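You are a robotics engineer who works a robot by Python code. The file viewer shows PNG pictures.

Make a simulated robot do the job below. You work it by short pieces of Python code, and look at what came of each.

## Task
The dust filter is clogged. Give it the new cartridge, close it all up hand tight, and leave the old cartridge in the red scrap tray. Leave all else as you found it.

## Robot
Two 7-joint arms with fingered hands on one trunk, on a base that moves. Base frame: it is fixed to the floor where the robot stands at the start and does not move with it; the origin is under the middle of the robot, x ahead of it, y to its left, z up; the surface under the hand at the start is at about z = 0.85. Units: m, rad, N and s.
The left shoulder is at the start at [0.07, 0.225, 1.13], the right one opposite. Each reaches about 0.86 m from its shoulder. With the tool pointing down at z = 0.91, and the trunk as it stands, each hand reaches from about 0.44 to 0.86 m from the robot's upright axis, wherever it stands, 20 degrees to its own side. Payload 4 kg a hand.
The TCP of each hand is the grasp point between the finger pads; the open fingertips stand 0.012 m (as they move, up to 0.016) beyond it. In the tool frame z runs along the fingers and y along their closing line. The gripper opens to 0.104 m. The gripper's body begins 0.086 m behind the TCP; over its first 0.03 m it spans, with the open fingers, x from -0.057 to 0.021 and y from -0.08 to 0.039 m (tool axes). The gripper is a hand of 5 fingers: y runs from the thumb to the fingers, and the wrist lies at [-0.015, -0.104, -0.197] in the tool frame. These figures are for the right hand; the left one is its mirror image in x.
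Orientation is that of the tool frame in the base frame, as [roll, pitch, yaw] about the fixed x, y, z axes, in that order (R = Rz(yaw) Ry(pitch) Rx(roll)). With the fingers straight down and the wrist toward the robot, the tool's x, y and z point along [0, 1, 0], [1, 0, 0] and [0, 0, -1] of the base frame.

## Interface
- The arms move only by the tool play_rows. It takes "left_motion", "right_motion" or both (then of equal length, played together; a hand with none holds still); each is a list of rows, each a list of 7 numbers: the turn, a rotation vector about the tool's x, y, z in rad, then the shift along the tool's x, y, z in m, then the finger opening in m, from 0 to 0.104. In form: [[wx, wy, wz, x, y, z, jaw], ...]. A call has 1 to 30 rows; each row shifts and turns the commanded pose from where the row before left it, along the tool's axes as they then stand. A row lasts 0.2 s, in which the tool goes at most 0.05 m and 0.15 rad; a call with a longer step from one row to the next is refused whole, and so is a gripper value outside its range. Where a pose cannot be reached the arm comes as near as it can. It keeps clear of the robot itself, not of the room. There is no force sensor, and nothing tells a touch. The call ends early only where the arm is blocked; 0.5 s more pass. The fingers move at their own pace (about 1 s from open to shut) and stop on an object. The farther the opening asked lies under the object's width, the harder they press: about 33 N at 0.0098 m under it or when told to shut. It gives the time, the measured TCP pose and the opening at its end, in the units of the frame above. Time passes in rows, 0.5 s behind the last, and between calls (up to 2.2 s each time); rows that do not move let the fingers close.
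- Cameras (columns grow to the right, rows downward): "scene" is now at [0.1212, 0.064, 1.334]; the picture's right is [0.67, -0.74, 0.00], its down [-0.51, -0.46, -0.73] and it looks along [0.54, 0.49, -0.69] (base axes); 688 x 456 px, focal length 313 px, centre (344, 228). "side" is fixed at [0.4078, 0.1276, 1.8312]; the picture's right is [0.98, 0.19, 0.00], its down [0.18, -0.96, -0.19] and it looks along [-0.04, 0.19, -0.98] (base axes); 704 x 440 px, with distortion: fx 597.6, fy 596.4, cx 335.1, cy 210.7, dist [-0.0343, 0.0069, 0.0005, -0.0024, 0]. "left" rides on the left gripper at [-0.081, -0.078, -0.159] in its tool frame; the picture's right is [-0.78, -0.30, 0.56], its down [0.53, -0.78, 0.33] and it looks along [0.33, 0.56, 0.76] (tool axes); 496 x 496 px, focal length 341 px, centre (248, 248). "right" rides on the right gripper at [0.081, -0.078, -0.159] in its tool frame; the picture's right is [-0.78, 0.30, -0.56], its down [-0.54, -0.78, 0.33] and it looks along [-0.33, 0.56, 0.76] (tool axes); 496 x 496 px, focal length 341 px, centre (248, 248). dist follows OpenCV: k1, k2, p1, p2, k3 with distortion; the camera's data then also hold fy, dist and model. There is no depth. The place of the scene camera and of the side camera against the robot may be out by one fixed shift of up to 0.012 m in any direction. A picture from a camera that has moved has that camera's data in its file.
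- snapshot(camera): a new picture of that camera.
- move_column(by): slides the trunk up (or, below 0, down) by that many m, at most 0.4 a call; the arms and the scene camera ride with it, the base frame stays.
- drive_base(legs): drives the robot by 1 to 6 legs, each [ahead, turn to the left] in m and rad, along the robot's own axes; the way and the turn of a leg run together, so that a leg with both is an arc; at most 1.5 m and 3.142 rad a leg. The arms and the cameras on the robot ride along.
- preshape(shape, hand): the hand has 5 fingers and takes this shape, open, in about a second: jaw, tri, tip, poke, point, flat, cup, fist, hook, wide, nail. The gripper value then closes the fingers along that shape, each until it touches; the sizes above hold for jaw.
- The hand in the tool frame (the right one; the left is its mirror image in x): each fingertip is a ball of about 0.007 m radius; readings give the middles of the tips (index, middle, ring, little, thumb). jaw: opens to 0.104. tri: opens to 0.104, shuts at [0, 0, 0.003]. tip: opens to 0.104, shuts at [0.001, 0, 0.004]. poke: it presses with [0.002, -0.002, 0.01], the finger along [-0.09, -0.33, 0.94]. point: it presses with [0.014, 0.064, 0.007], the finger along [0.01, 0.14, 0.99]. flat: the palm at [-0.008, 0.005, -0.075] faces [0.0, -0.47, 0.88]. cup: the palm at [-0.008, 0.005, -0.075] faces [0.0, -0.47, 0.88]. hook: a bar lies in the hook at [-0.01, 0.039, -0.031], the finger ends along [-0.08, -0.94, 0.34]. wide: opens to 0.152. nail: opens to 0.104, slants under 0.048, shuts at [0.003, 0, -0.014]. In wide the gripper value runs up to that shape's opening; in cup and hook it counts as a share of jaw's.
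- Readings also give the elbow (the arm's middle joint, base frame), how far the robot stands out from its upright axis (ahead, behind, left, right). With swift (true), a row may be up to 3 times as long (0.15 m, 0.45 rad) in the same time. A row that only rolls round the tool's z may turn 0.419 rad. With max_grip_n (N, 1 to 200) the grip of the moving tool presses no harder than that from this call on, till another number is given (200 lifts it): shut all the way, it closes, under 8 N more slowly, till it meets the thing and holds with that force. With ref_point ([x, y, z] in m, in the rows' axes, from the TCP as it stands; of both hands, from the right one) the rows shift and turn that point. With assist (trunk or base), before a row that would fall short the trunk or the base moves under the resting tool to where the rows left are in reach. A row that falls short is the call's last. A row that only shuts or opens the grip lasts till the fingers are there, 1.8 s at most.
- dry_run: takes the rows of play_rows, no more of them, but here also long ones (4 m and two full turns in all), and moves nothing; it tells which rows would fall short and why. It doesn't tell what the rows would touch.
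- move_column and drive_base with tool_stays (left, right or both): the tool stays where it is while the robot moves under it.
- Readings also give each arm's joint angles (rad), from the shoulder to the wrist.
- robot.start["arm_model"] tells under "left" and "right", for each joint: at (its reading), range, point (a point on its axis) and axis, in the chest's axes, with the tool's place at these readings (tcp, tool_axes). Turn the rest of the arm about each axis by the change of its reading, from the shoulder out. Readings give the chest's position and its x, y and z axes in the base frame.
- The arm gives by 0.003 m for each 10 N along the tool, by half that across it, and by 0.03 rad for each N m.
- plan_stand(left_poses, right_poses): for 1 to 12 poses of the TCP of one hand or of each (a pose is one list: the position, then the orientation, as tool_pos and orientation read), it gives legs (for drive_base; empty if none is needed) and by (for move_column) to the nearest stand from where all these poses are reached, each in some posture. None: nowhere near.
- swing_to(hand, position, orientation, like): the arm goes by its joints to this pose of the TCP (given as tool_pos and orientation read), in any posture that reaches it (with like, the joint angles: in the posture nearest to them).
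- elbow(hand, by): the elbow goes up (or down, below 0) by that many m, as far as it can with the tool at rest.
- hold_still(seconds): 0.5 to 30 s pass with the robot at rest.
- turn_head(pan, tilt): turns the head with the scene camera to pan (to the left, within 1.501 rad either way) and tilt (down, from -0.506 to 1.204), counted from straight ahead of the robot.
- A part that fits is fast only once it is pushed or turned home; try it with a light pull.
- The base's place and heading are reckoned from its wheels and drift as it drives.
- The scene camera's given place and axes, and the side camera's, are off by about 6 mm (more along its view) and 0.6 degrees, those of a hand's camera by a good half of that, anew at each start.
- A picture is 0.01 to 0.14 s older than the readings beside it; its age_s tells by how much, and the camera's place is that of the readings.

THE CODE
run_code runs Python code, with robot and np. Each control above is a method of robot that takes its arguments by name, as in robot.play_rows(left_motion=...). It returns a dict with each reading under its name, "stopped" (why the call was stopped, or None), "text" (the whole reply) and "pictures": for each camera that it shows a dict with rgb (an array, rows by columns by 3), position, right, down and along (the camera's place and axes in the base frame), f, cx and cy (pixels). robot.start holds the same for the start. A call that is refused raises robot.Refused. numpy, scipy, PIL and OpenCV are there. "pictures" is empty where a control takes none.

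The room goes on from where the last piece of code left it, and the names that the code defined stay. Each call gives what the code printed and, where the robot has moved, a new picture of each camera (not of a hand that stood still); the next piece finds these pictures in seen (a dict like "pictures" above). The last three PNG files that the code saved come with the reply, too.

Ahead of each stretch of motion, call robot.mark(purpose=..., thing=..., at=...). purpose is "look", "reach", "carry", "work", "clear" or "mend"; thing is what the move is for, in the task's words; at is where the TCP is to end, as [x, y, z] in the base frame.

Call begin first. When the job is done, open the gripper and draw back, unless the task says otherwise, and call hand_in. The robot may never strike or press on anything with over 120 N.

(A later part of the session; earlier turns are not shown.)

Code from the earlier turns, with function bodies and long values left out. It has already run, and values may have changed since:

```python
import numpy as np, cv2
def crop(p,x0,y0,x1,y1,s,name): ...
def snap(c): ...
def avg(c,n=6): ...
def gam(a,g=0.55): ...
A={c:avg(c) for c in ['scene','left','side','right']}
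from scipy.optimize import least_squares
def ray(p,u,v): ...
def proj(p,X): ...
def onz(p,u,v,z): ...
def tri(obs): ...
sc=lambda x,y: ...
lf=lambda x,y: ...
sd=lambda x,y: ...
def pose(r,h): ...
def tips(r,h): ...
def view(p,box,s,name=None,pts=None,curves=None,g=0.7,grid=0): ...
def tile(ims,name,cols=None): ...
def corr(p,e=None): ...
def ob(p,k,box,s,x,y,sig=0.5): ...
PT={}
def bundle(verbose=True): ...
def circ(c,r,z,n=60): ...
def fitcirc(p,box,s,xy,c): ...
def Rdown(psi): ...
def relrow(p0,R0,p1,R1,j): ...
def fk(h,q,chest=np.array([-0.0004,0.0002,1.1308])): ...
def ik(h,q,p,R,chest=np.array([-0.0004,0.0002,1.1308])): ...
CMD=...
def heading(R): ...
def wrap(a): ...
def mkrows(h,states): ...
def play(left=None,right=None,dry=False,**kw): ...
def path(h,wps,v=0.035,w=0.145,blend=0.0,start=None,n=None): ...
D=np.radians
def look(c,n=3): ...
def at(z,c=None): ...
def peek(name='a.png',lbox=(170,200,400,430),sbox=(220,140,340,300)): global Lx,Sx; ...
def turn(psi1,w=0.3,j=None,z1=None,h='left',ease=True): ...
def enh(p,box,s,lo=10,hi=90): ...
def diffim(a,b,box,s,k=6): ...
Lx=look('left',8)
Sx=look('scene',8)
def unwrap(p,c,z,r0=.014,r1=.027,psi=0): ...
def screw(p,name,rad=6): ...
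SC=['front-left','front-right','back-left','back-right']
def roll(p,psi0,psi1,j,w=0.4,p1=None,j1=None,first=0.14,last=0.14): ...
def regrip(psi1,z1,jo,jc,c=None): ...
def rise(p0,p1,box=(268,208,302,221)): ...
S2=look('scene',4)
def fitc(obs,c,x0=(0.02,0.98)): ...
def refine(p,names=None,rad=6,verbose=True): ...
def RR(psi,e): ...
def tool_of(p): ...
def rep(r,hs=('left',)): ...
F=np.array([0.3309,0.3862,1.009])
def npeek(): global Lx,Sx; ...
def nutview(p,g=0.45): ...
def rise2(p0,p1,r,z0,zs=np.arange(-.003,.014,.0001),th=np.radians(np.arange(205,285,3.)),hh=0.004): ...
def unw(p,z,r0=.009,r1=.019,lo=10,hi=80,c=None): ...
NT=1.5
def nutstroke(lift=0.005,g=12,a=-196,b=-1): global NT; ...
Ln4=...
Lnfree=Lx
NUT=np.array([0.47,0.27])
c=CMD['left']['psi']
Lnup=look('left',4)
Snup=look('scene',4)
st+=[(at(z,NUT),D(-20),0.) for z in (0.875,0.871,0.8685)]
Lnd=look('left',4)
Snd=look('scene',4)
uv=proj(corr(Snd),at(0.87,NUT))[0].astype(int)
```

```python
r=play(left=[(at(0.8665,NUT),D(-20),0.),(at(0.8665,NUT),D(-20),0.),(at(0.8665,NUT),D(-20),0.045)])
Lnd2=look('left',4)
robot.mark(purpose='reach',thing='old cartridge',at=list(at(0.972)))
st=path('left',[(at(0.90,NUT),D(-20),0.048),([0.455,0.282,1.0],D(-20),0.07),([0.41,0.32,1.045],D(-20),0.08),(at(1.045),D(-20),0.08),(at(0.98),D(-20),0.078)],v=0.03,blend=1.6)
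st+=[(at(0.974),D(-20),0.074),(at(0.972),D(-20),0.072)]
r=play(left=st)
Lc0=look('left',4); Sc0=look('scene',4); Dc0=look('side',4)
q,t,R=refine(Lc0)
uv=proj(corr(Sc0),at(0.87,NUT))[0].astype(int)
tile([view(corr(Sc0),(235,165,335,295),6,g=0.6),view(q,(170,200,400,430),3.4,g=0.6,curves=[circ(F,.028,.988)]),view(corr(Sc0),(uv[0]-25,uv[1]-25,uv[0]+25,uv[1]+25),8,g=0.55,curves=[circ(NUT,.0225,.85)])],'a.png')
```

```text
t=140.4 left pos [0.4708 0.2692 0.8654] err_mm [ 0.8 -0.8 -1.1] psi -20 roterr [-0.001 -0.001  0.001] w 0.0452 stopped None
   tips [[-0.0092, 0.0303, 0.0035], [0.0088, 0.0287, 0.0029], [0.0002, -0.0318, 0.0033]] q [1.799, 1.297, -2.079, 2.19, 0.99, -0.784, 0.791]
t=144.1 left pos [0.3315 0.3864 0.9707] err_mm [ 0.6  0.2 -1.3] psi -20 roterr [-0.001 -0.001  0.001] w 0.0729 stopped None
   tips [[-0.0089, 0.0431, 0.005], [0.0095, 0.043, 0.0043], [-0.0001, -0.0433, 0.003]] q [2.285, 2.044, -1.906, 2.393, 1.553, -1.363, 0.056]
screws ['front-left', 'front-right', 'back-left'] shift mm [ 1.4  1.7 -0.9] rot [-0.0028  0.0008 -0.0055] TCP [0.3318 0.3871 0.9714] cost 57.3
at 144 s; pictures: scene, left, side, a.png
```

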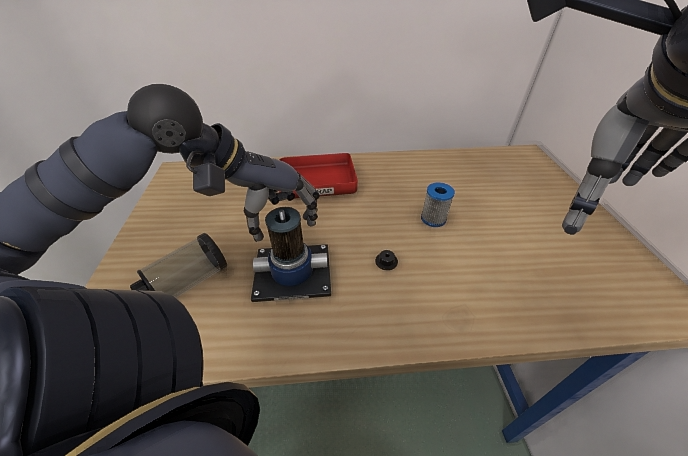

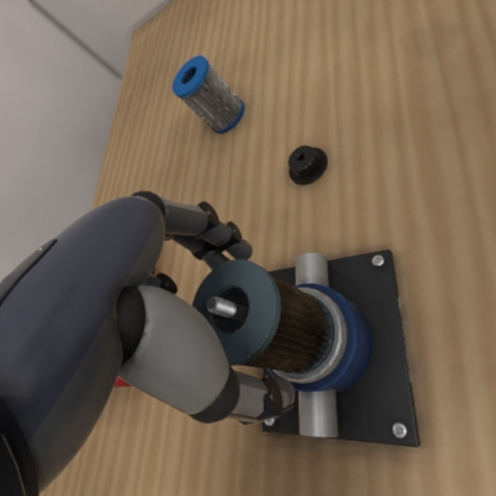

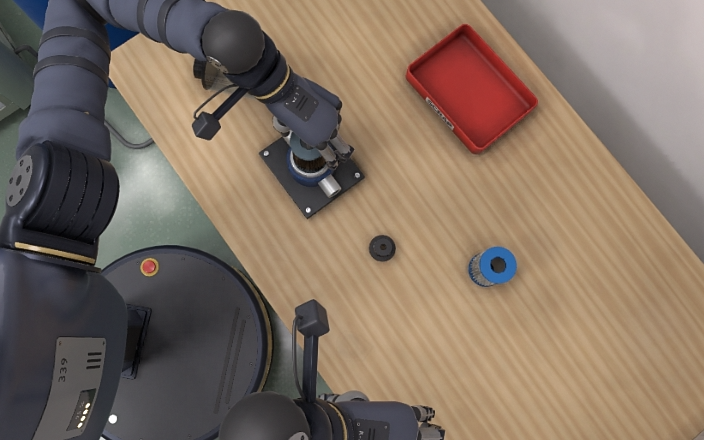

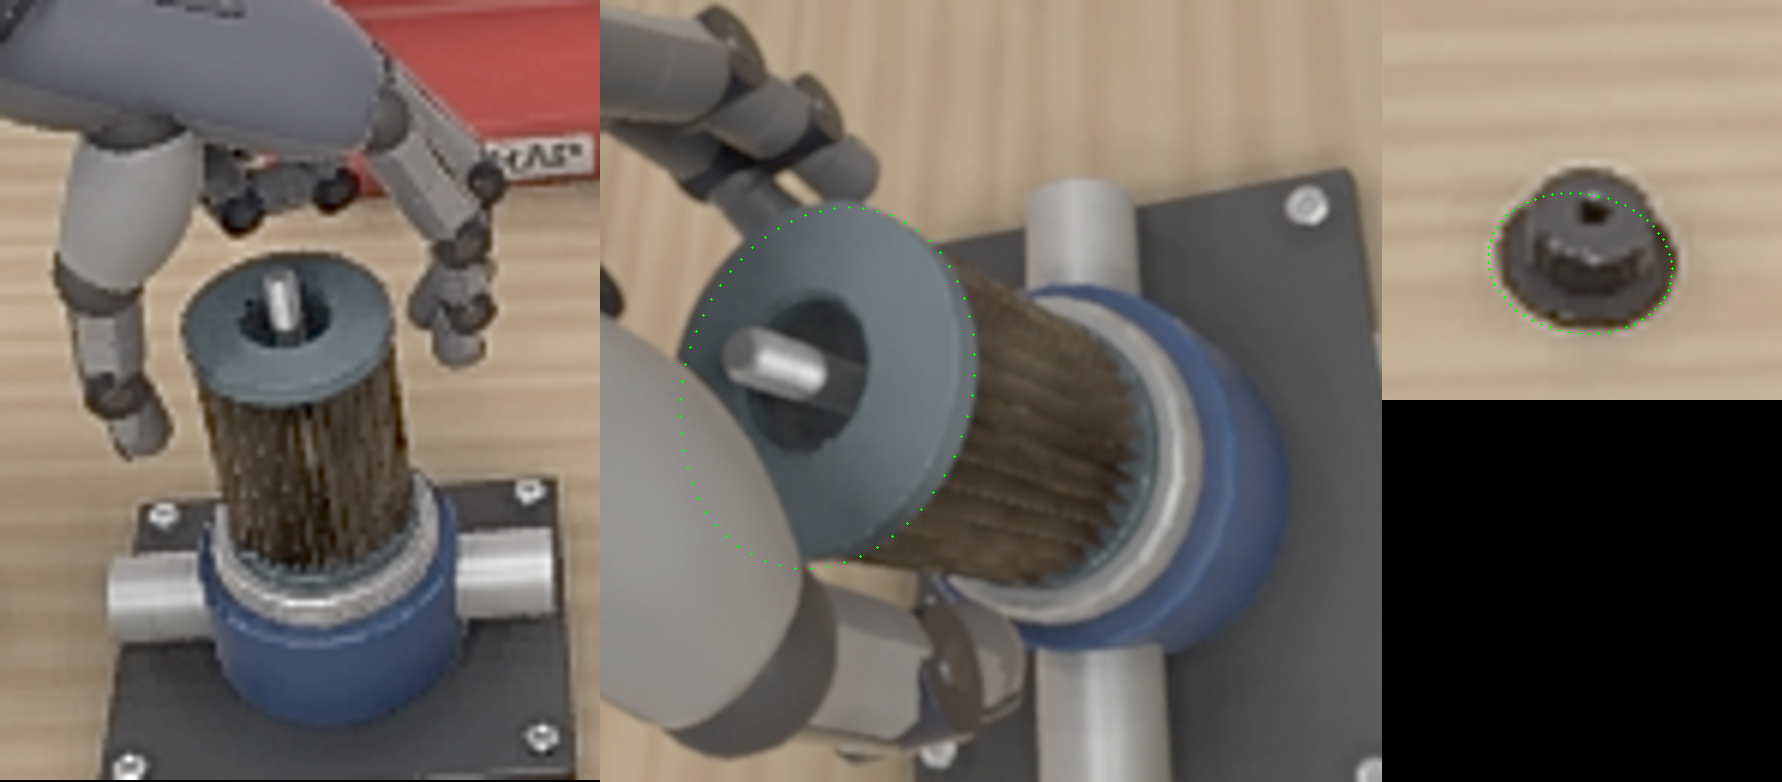

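```python
cn=[onz(corr(A['side']),395+x/6,15+y/6,0.878) for x,y in [(420,48),(862,520),(505,812),(68,315)]]
print(cn); TRAY=np.mean(cn,0)[:2]; print(TRAY)
robot.mark(purpose='carry',thing='old cartridge',at=[TRAY[0],TRAY[1],0.915])
p=at(0.972); c=D(-20)
r=play(left=[(p,c,0.),(p,c,0.)],max_grip_n=14)
Lc1=look('left',3)
r=play(left=[(at(z),c,0.) for z in (0.975,0.979,0.984,0.99,0.997)])
Lc2=look('left',3); Sc2=look('scene',3)
tile([view(corr(Sc2),(235,155,335,295),5,g=0.6),view(Lc1,(170,220,370,420),3.4,g=0.6),view(Lc2,(170,220,370,420),3.4,g=0.6)],'a.png')
```

```text
[array([0.5474, 0.6813, 0.878 ]), array([0.6908, 0.5607, 0.878 ]), array([0.6018, 0.4564, 0.878 ]), array([0.4594, 0.5797, 0.878 ])]
[0.5749 0.5695]
t=145.8 left pos [0.3316 0.3863 0.9709] err_mm [ 0.7  0.1 -1.1] psi -20 roterr [-0.001 -0.001  0.001] w 0.0459 stopped None
   tips [[-0.0087, 0.0304, 0.0037], [0.0085, 0.0302, 0.0041], [0.0004, -0.0319, 0.0027]] q [2.285, 2.044, -1.904, 2.393, 1.553, -1.363, 0.056]
t=147.2 left pos [0.33   0.3852 0.9975] err_mm [-0.9 -1.   0.5] psi -20 roterr [-0.001 -0.001  0.001] w 0.0457 stopped None
   tips [[-0.0089, 0.0285, 0.0037], [0.0089, 0.0296, 0.0046], [0.0004, -0.0319, 0.0027]] q [2.297, 2.0, -1.831, 2.379, 1.614, -1.415, 0.087]
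at 147 s; pictures: scene, left, side, a.png
```

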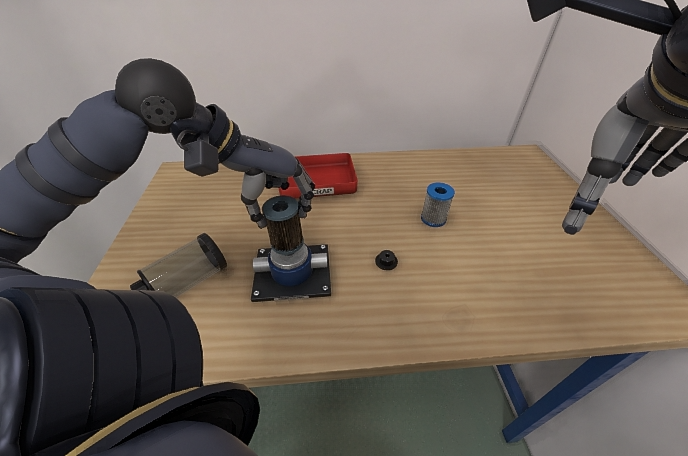

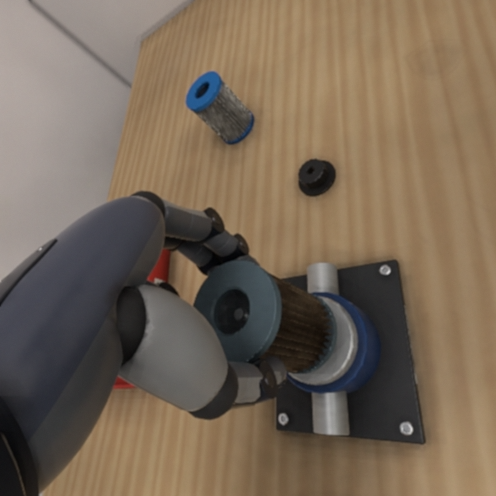

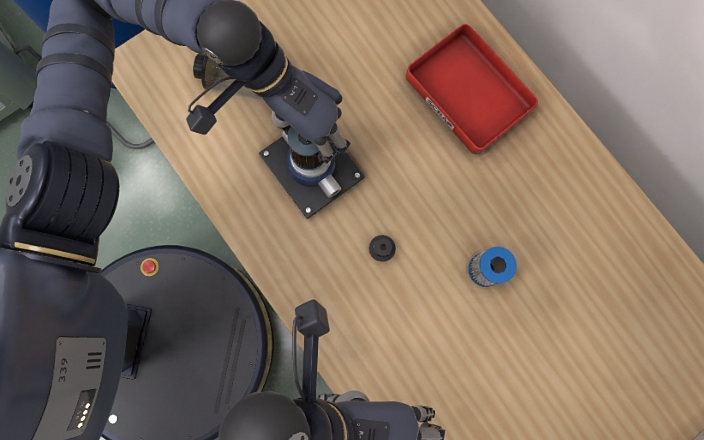

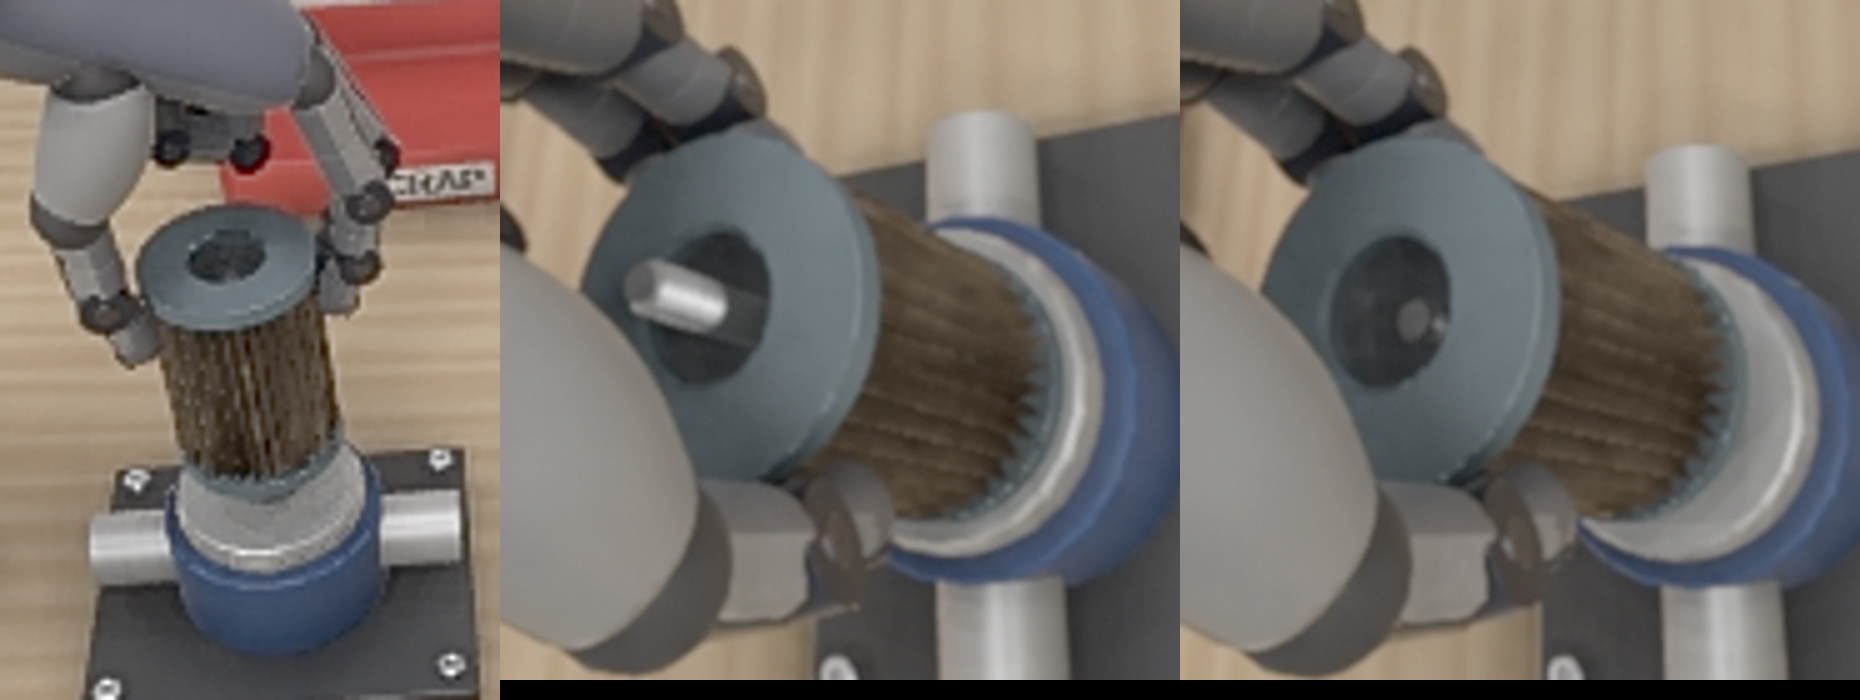

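```python
TR=np.array([0.573,0.567])
st=path('left',[(at(1.105),c,0.),(at(1.05,TR*0.75+F[:2]*0.25),D(-15),0.),(at(1.0,TR),D(-15),0.),(at(0.932,TR),D(-15),0.)],v=0.025,blend=2)
st+=[(at(z,TR),D(-15),0.) for z in (0.924,0.92,0.917)]
for s in st[:9]: print(s[0])
play(left=st,dry=True)
r=play(left=st)
Lc3=look('left',3); Sc3=look('scene',3); Dc3=look('side',3)
tile([view(corr(Sc3),(260,110,370,210),7,g=0.6,curves=[circ(TR,.028,.853)]),view(Lc3,(170,220,370,420),3.4,g=0.6)],'a.png')
view(corr(Sc3),(245,195,335,305),8,'b.png',g=0.6,grid=10)
```

```text
[0.3309 0.3862 1.0035]
[0.3309 0.3862 1.022 ]
[0.3309 0.3862 1.047 ]
[0.3309 0.3862 1.072 ]
[0.3334 0.388  1.0931]
[0.3447 0.3965 1.1   ]
[0.3635 0.4106 1.0951]
[0.383  0.4251 1.0892]
[0.4025 0.4396 1.0833]
every row is in reach
left fingertips at the last pose, as now bent (base frame): [[0.6, 0.549, 0.913], [0.605, 0.567, 0.913], [0.576, 0.591, 0.982], [0.579, 0.602, 0.987], [0.543, 0.574, 0.914]]
t=153.3 left pos [0.5729 0.5668 0.9175] err_mm [-0.1 -0.2  0.5] psi -15 roterr [-0.     0.003 -0.002] w 0.0438 stopped None
   tips [[-0.0089, 0.0285, 0.0037], [0.0089, 0.0296, 0.0046], [0.0011, -0.0325, 0.0029]] q [1.806, 1.295, -1.955, 1.154, 2.018, -0.881, -0.557]
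at 153 s; pictures: scene, left, side, a.png, b.png
```

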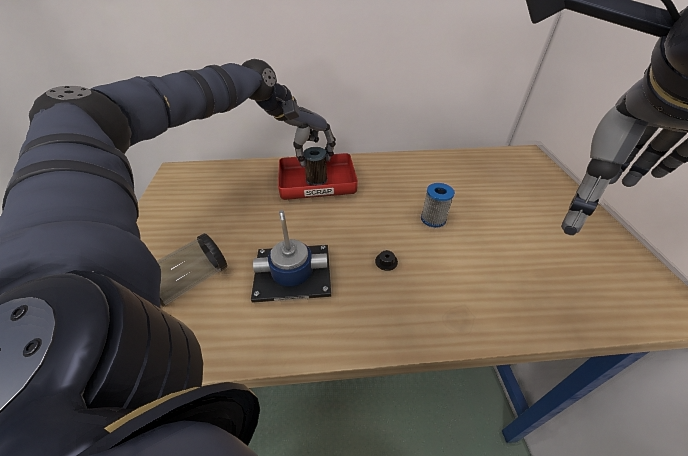

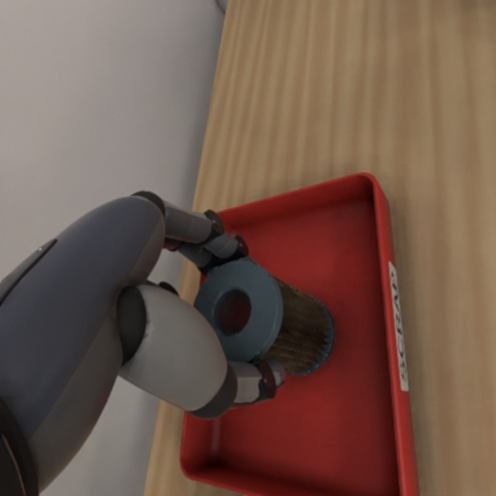

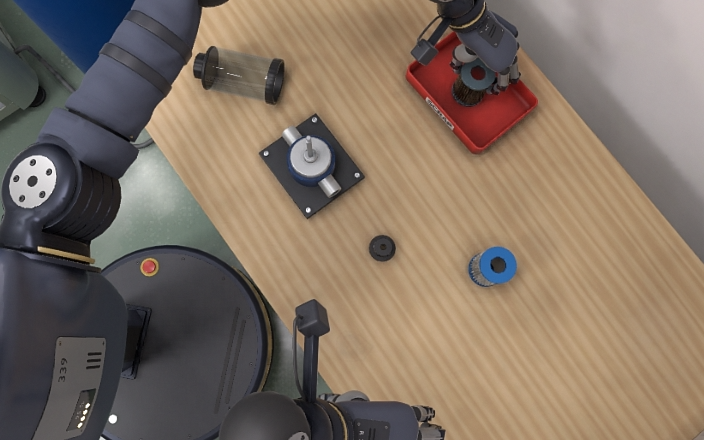

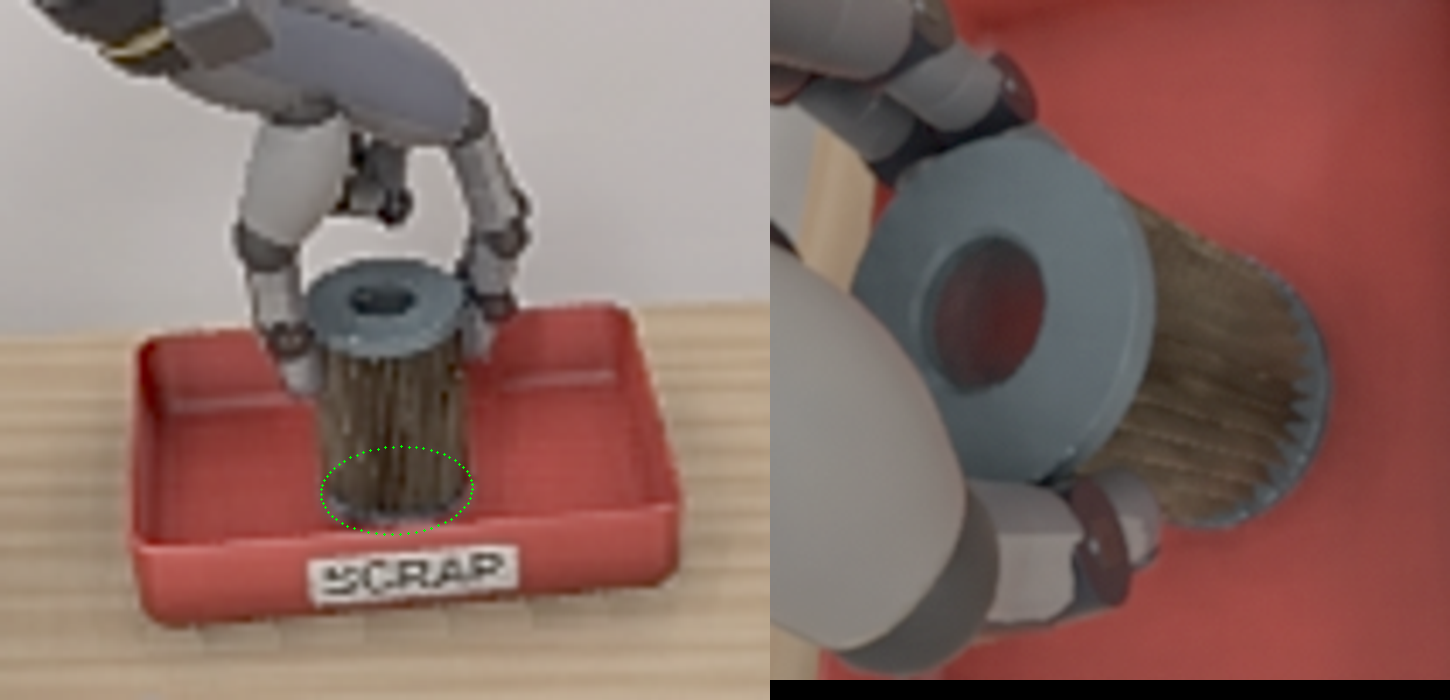

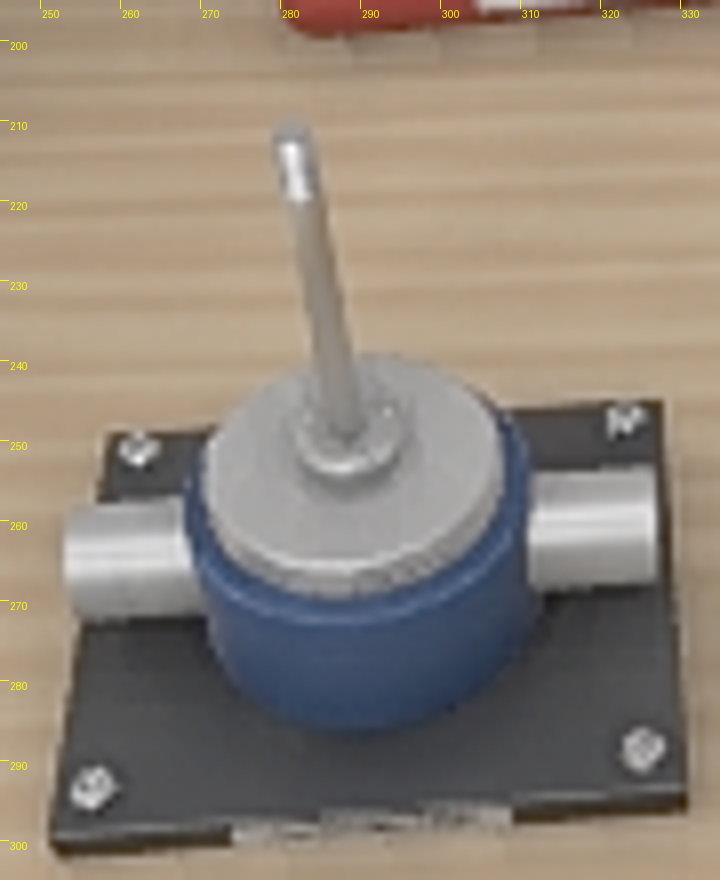

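```python
def holec(p,X,rad=14):
    u,v=proj(corr(p),X)[0]; x0,y0=int(u)-rad,int(v)-rad
    a=cv2.resize(p['rgb'][y0:y0+2*rad,x0:x0+2*rad],None,fx=6,fy=6,interpolation=cv2.INTER_CUBIC).astype(float)
    b=a[...,2]-a[...,0]; m=(b<0.55*np.percentile(b,85)).astype(np.uint8)
    n,lab=cv2.connectedComponents(m); l=lab[int((v-y0)*6),int((u-x0)*6)]
    yy,xx=np.nonzero(lab==l); return x0+(xx.mean()+.5)/6,y0+(yy.mean()+.5)/6
o=[(corr(p),*holec(p,PT['new'],rd)) for p,rd in ((Lnd,22),(Lc0,16),(Lc2,16),(Lnup,16),(Dc3,14),(Sc3,10))]
N,res=tri(o); print(N,res)
NEW=N[:2].copy()
p=at(0.914,TR); c=D(-15)
r=play(left=[(at(0.915,TR),c,0.),(p,c,0.),(p,c,0.),(p,c,0.076)])
robot.mark(purpose='reach',thing='new cartridge',at=[NEW[0],NEW[1],0.912])
st=path('left',[(at(0.985,TR),c,0.08),(at(0.985,NEW),D(-20),0.082),(at(0.922,NEW),D(-20),0.08)],v=0.035,blend=1.8)
st+=[(at(0.915,NEW),D(-20),0.078),(at(0.912,NEW),D(-20),0.076)]
for s in st[:5]: print(s[0])
play(left=st,dry=True)
r=play(left=st)
Lw0=look('left',4); Sw0=look('scene',3)
tile([view(corr(Sw0),(385,140,485,240),7,g=0.6),view(corr(Lw0),(170,220,370,420),3.5,g=0.6,curves=[circ(NEW,.028,N[2]),circ(NEW,.0126,N[2]),circ(NEW,.028,.85)])],'a.png')
```

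```text
[0.6443 0.2641 0.9284] [array([-1.3,  0.2]), array([-0.3,  0.5]), array([ 1.1, -0.5]), array([-1. ,  0.8]), array([-0.2,  0.3]), array([0.5, 0.1])]
t=155.4 left pos [0.5719 0.5672 0.9148] err_mm [-1.1  0.2  0.8] psi -15 roterr [-0.     0.003 -0.001] w 0.0778 stopped None
   tips [[-0.0092, 0.0451, 0.0044], [0.0087, 0.0451, 0.0042], [0.0015, -0.0468, 0.003]] q [1.799, 1.293, -1.953, 1.152, 2.023, -0.876, -0.562]
[0.573  0.567  0.9235]
[0.573  0.567  0.9503]
[0.5748 0.5594 0.9763]
[0.5806 0.5349 0.985 ]
[0.5883 0.5019 0.985 ]
every row is in reach
left fingertips at the last pose, as now bent (base frame): [[0.685, 0.239, 0.908], [0.691, 0.255, 0.908], [0.649, 0.288, 0.97], [0.651, 0.3, 0.975], [0.602, 0.279, 0.909]]
t=159.3 left pos [0.6431 0.2652 0.9106] err_mm [-1.2  1.1 -1.4] psi -20 roterr [ 0.001 -0.001  0.005] w 0.0746 stopped None
   tips [[-0.0093, 0.0439, 0.0033], [0.0087, 0.0443, 0.0039], [0.0003, -0.0434, 0.0024]] q [1.876, 0.852, -2.1, 1.525, 1.553, -0.674, 0.384]
at 159 s; pictures: scene, left, side, a.png
```

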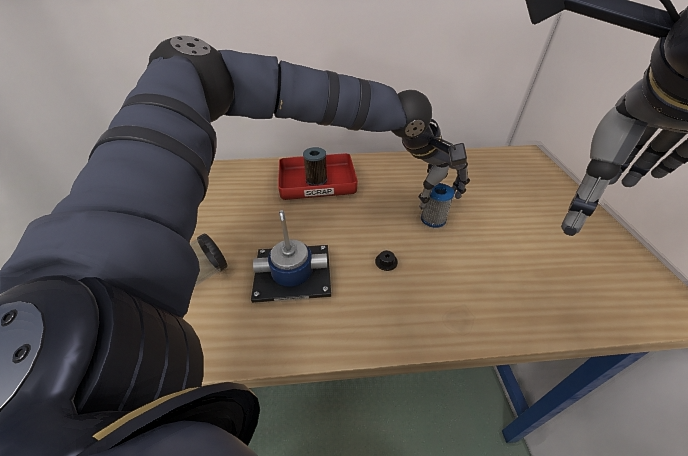

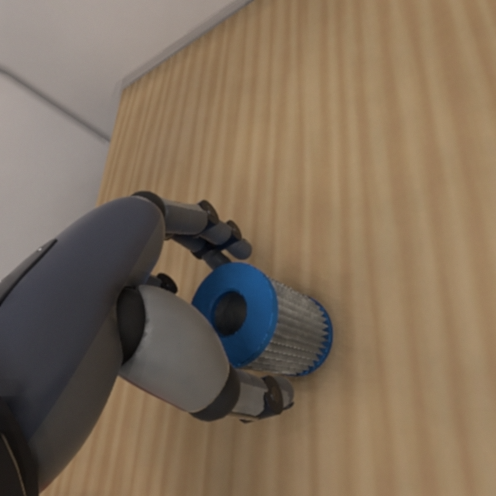

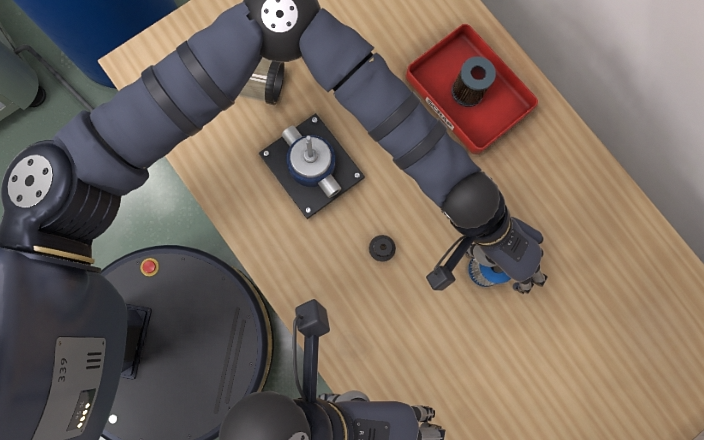

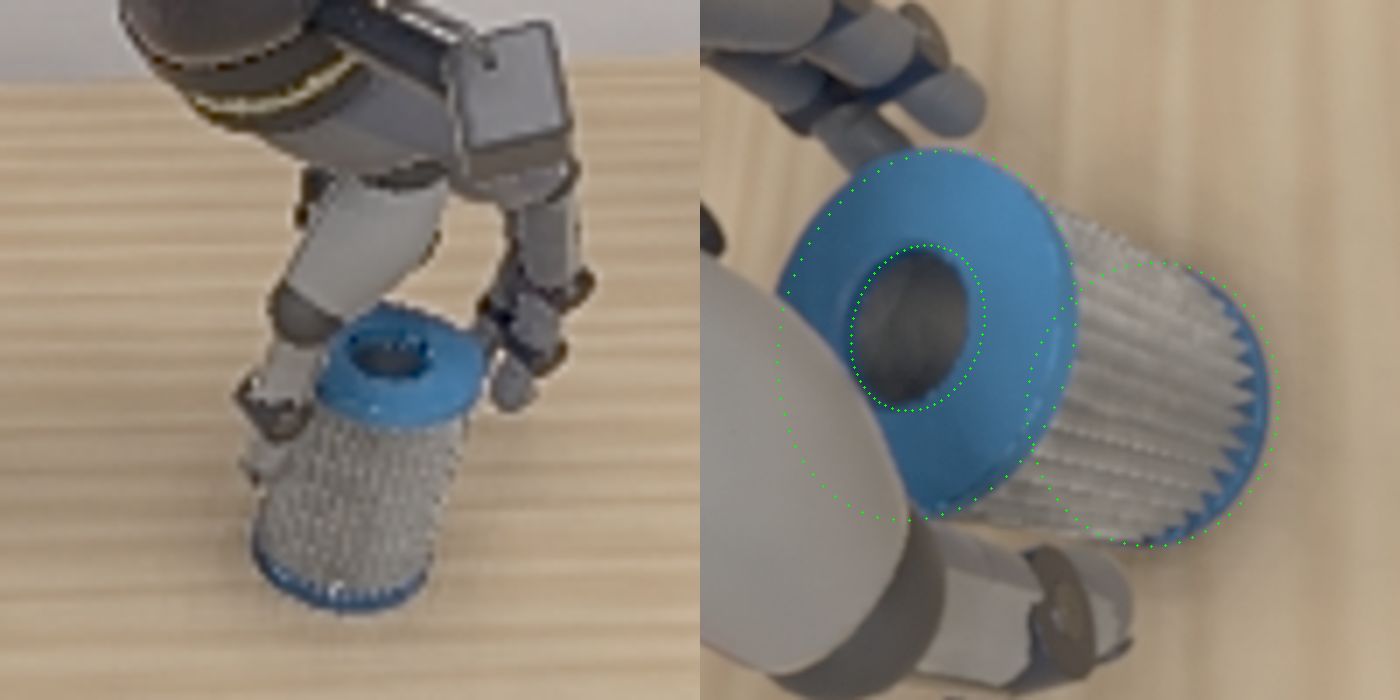

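```python
c=D(-20); p=at(0.912,NEW)
r=play(left=[(p,c,0.),(p,c,0.)],max_grip_n=14)
if r['left_gripper_width']>0.035:
    robot.mark(purpose='carry',thing='new cartridge',at=list(at(0.972)))
    st=[(at(0.917,NEW),c,0.)]
    st+=path('left',[(at(0.97,NEW),c,0.),(at(1.095,NEW*0.4+F[:2]*0.6),c,0.),(at(1.095),c,0.),(at(1.08),c,0.)],v=0.028,blend=2,start=st[-1])
    r=play(left=st)
Lw1=look('left',4); Sw1=look('scene',4)
q,t,R=refine(Lw1)
tile([view(corr(Sw1),(225,115,335,275),5,g=0.6),view(Lw1,(170,220,370,420),4,g=0.6)],'a.png')
tile([view(p_,(185,245,345,390),4,g=0.6,grid=20) for p_ in (Lc1,Lc2,Lw1)],'b.png')
```

```text
t=161.6 left pos [0.643  0.2652 0.9108] err_mm [-1.3  1.1 -1.2] psi -20 roterr [ 0.001 -0.001  0.005] w 0.0436 stopped None
   tips [[-0.0088, 0.0249, 0.0044], [0.0094, 0.0272, 0.0029], [0.0001, -0.0348, 0.0017]] q [1.876, 0.852, -2.1, 1.527, 1.553, -0.674, 0.384]
t=165.8 left pos [0.3305 0.386  1.0802] err_mm [-0.4 -0.2  0.2] psi -20 roterr [ 0.003 -0.002  0.005] w 0.0433 stopped None
   tips [[-0.0088, 0.0249, 0.0044], [0.0094, 0.0272, 0.0029], [-0.0019, -0.0349, 0.0033]] q [2.583, 1.836, -1.815, 2.272, 1.766, -1.651, 0.194]
screws ['front-left', 'front-right', 'back-left', 'back-right'] shift mm [-0.2 -0.4  0.1] rot [-0.0006  0.0017 -0.0048] TCP [0.3313 0.3855 1.0813] cost 105.0
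at 166 s; pictures: scene, left, side, a.png, b.png
```

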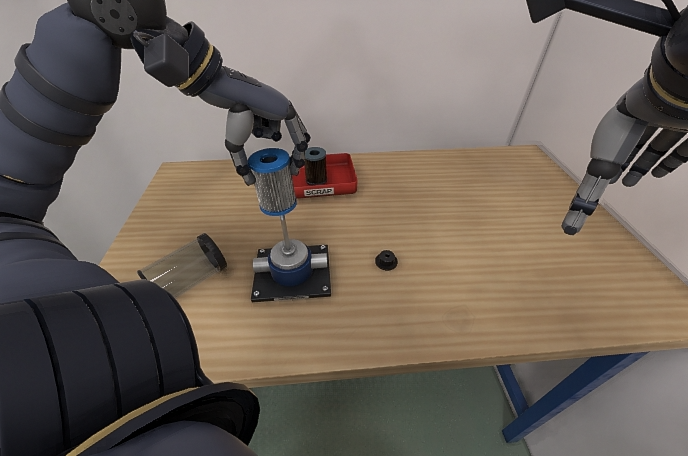

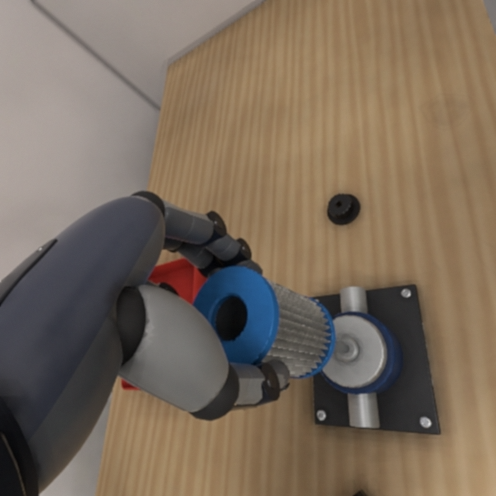

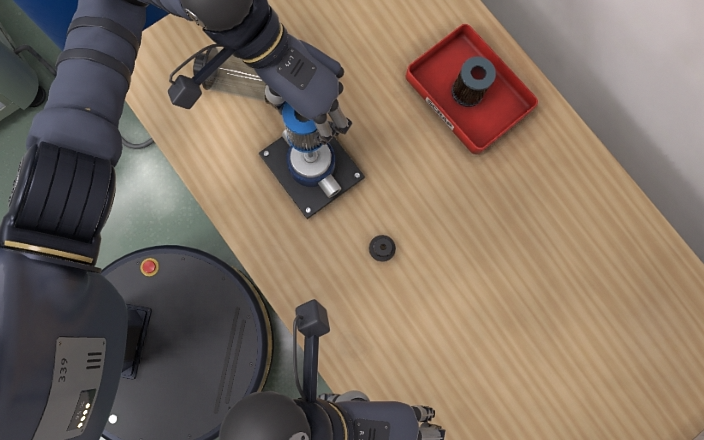

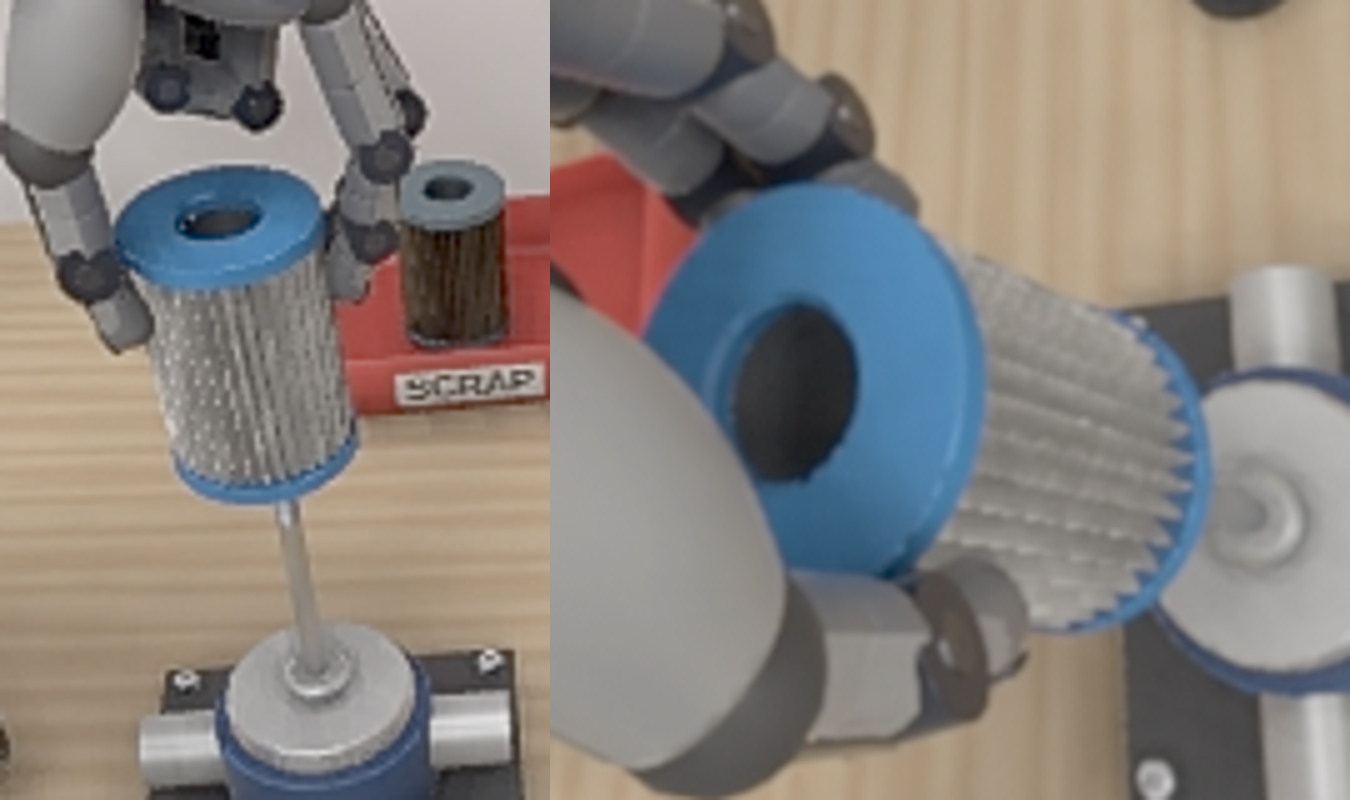

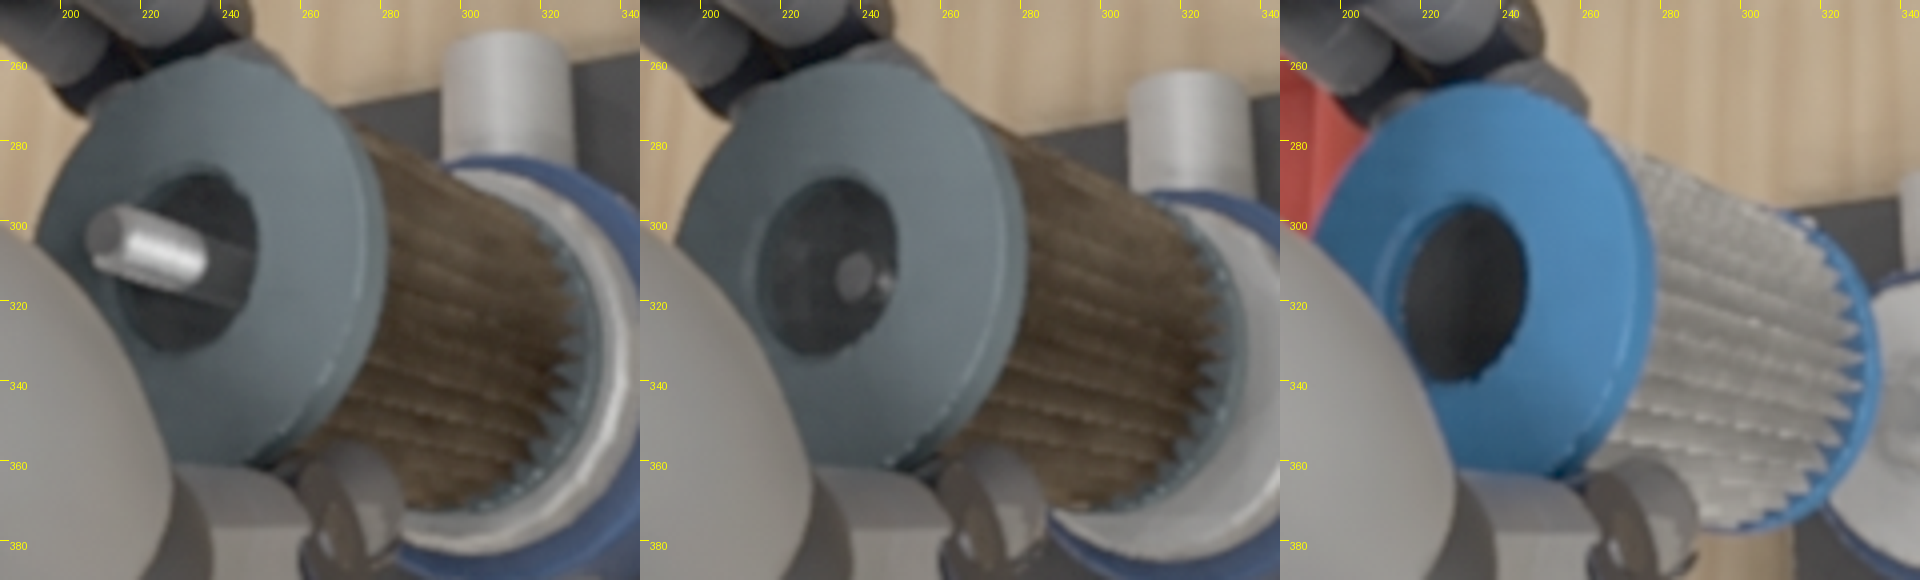

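```python
def ring3(c,a,r,n=240):
    a=a/np.linalg.norm(a); e1=np.cross(a,[0.1,0.99,0.05]); e1/=np.linalg.norm(e1); e2=np.cross(a,e1); t=np.linspace(0,2*np.pi,n,endpoint=False)
    return c+r*(np.outer(np.cos(t),e1)+np.outer(np.sin(t),e2))
from scipy.spatial import ConvexHull
def hulld(q,P):
    H=ConvexHull(q).equations; return (P@H[:,:2].T+H[:,2]).max(1)
def blue_edge(p,box,up=4):
    x0,y0,x1,y1=box; a=cv2.resize(p['rgb'][y0:y1,x0:x1],None,fx=up,fy=up,interpolation=cv2.INTER_CUBIC).astype(float)
    b=(a[...,2]-a[...,0]); m=(b>15).astype(np.uint8)
    cs,_=cv2.findContours(m,cv2.RETR_EXTERNAL,cv2.CHAIN_APPROX_NONE)
    return (np.concatenate([c[:,0] for c in cs if len(c)>40*up/4])+0.5)/up+[x0,y0]
def fitcart(ps,x0,H=0.078,Rr=0.028,cap=0.0045):
    E=[(p,blue_edge(p,b)) for p,b in ps]
    def geo(x):
        a=np.r_[x[3:5],1.]; a/=np.linalg.norm(a); b=x[:3]
        return [np.r_[ring3(b+a*H,a,Rr-.0005),ring3(b+a*(H-cap),a,Rr)],np.r_[ring3(b,a,Rr),ring3(b+a*cap,a,Rr)]]
    def f(x,tol):
        out=[]
        for (p,P),S_ in zip(E,sel):
            g=geo(x); d=np.c_[hulld(proj(p,g[0]),P),hulld(proj(p,g[1]),P)]
            out.append(d[np.arange(len(P)),S_[1]][S_[0]])
        return np.concatenate(out)
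    x=np.array(x0,float)
    for tol in (5,3,1.5,1.0):
        sel=[]
        for p,P in E:
            g=geo(x); d=np.abs(np.c_[hulld(proj(p,g[0]),P),hulld(proj(p,g[1]),P)]); k=d.argmin(1); sel.append((d.min(1)<tol*(1 if p['name']=='left' else 0.6),k))
        x=least_squares(f,x,args=(tol,),x_scale=[1e-3]*3+[1e-2]*2,loss='soft_l1',f_scale=0.4).x
    return x,geo(x)
Dw1=look('side',4)
x,g=fitcart([(corr(Lw1),(190,255,340,385)),(corr(Sw1),(244,143,300,220))],[0.327,0.388,1.019,0,0]); print(x)
tile([view(corr(Lw1),(185,245,345,390),4,g=0.6,curves=[k[::4] for k in g]),view(corr(Sw1),(240,140,305,230),6.5,g=0.6,curves=[k[::8] for k in g],pts=[at(1.0045)]),view(corr(Dw1),(270,95,340,185),6.5,g=0.6,curves=[k[::8] for k in g],pts=[at(1.0045)])],'a.png')
for p_ in (Lw1,Lc2,Lc1):
    print([(n,(np.array(screw(p_,n,7))-proj(corr(p_),PT[n])[0]).round(1)) for n in SC],tool_of(p_)[0])
```

```text
[ 0.3289  0.3862  1.0219 -0.0023  0.0291]
[('front-left', array([-0.6, -0.7])), ('front-right', array([-0.2, -0.4])), ('back-left', array([-0.4, -0.7])), ('back-right', array([-2.7,  2. ]))] [0.3315 0.3859 1.0811]
[('front-left', array([-0.5, -0.8])), ('front-right', array([-1.2, -0.5])), ('back-left', array([-1.6, -0.7])), ('back-right', array([-10.3,   0.4]))] [0.3313 0.386  0.9974]
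[('front-left', array([ 4., -1.])), ('front-right', array([ 1.3, -1.3])), ('back-left', array([ 0.6, -1.3])), ('back-right', array([-2.7,  1.3]))] [0.3305 0.3852 0.9724]
at 166 s; pictures: a.png
```

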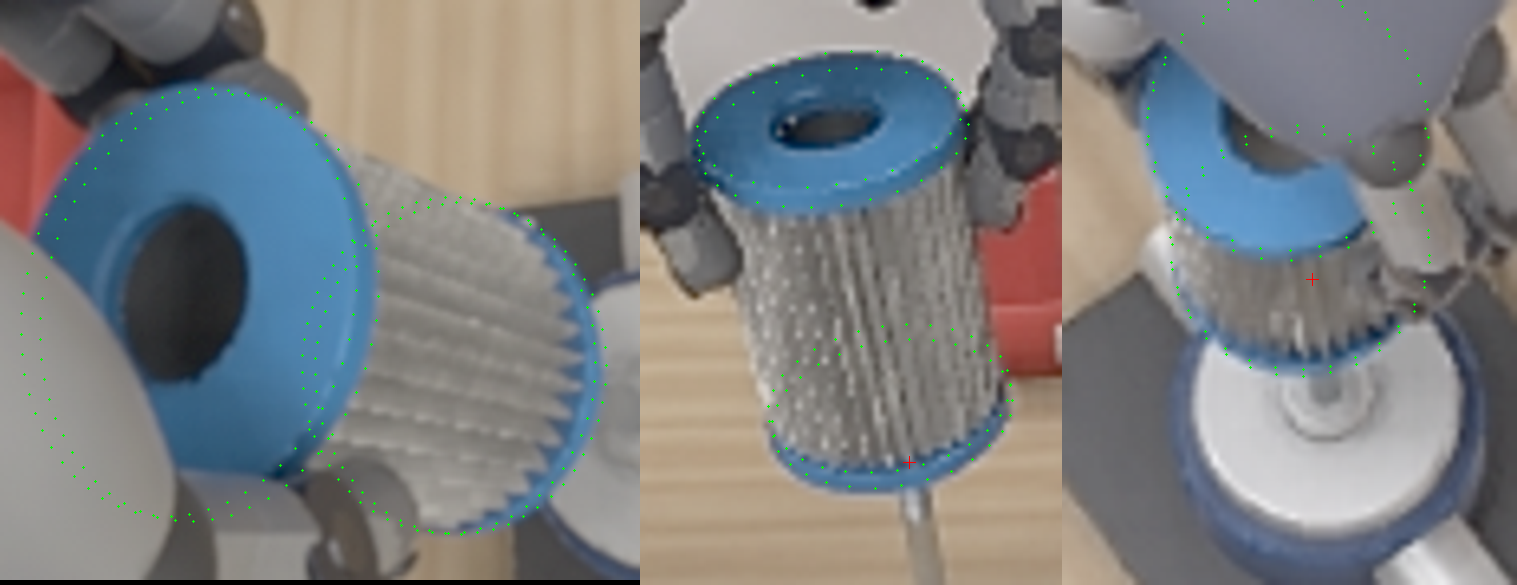

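```python
for Rr,H in ((0.028,0.078),(0.0275,0.078),(0.0275,0.08),(0.027,0.08),(0.027,0.078)):
    x,g=fitcart([(corr(Lw1),(190,255,340,385)),(corr(Sw1),(244,143,300,220)),(corr(Dw1),(278,100,325,156))],[0.327,0.388,1.019,0,0],H=H,Rr=Rr)
    x0_,g0=fitcart([(corr(Lw0),(190,255,340,385)),(corr(Sw0),(415,178,460,230)),(corr(Dc3),(464,242,520,292))],[NEW[0],NEW[1],0.85,0,0],H=H,Rr=Rr)
    print(Rr,H,x,x0_)
cs=[circ(F,.0115,.910),circ(F,.0115,.916),circ(F,.033,.910),circ(F,.003,1.0045,12)]
tile([view(corr(Sc3),(262,200,316,275),10,g=0.8,curves=cs),view(corr(Lw1),(325,305,400,395),8,g=0.8,curves=cs),view(corr(Dc3),(285,130,340,185),10,g=0.9,curves=cs)],'a.png')
```

```text
0.028 0.078 [ 0.3289  0.386   1.0221 -0.0033  0.0301] [ 0.645   0.2652  0.8522  0.0016 -0.0081]
0.0275 0.078 [ 0.3284  0.3858  1.022  -0.002   0.0289] [ 0.6438  0.2646  0.8545 -0.0036 -0.0112]
0.0275 0.08 [ 0.3287  0.3858  1.0216 -0.0118  0.0204] [ 0.6446  0.265   0.852  -0.0105 -0.0147]
0.027 0.08 [ 0.3283  0.3861  1.0206 -0.0083  0.0184] [ 0.6434  0.2644  0.8542 -0.0151 -0.0168]
0.027 0.078 [ 0.3277  0.3855  1.0226 -0.0013  0.0257] [ 0.6426  0.2639  0.8567 -0.0082 -0.0136]
at 166 s; pictures: a.png
```

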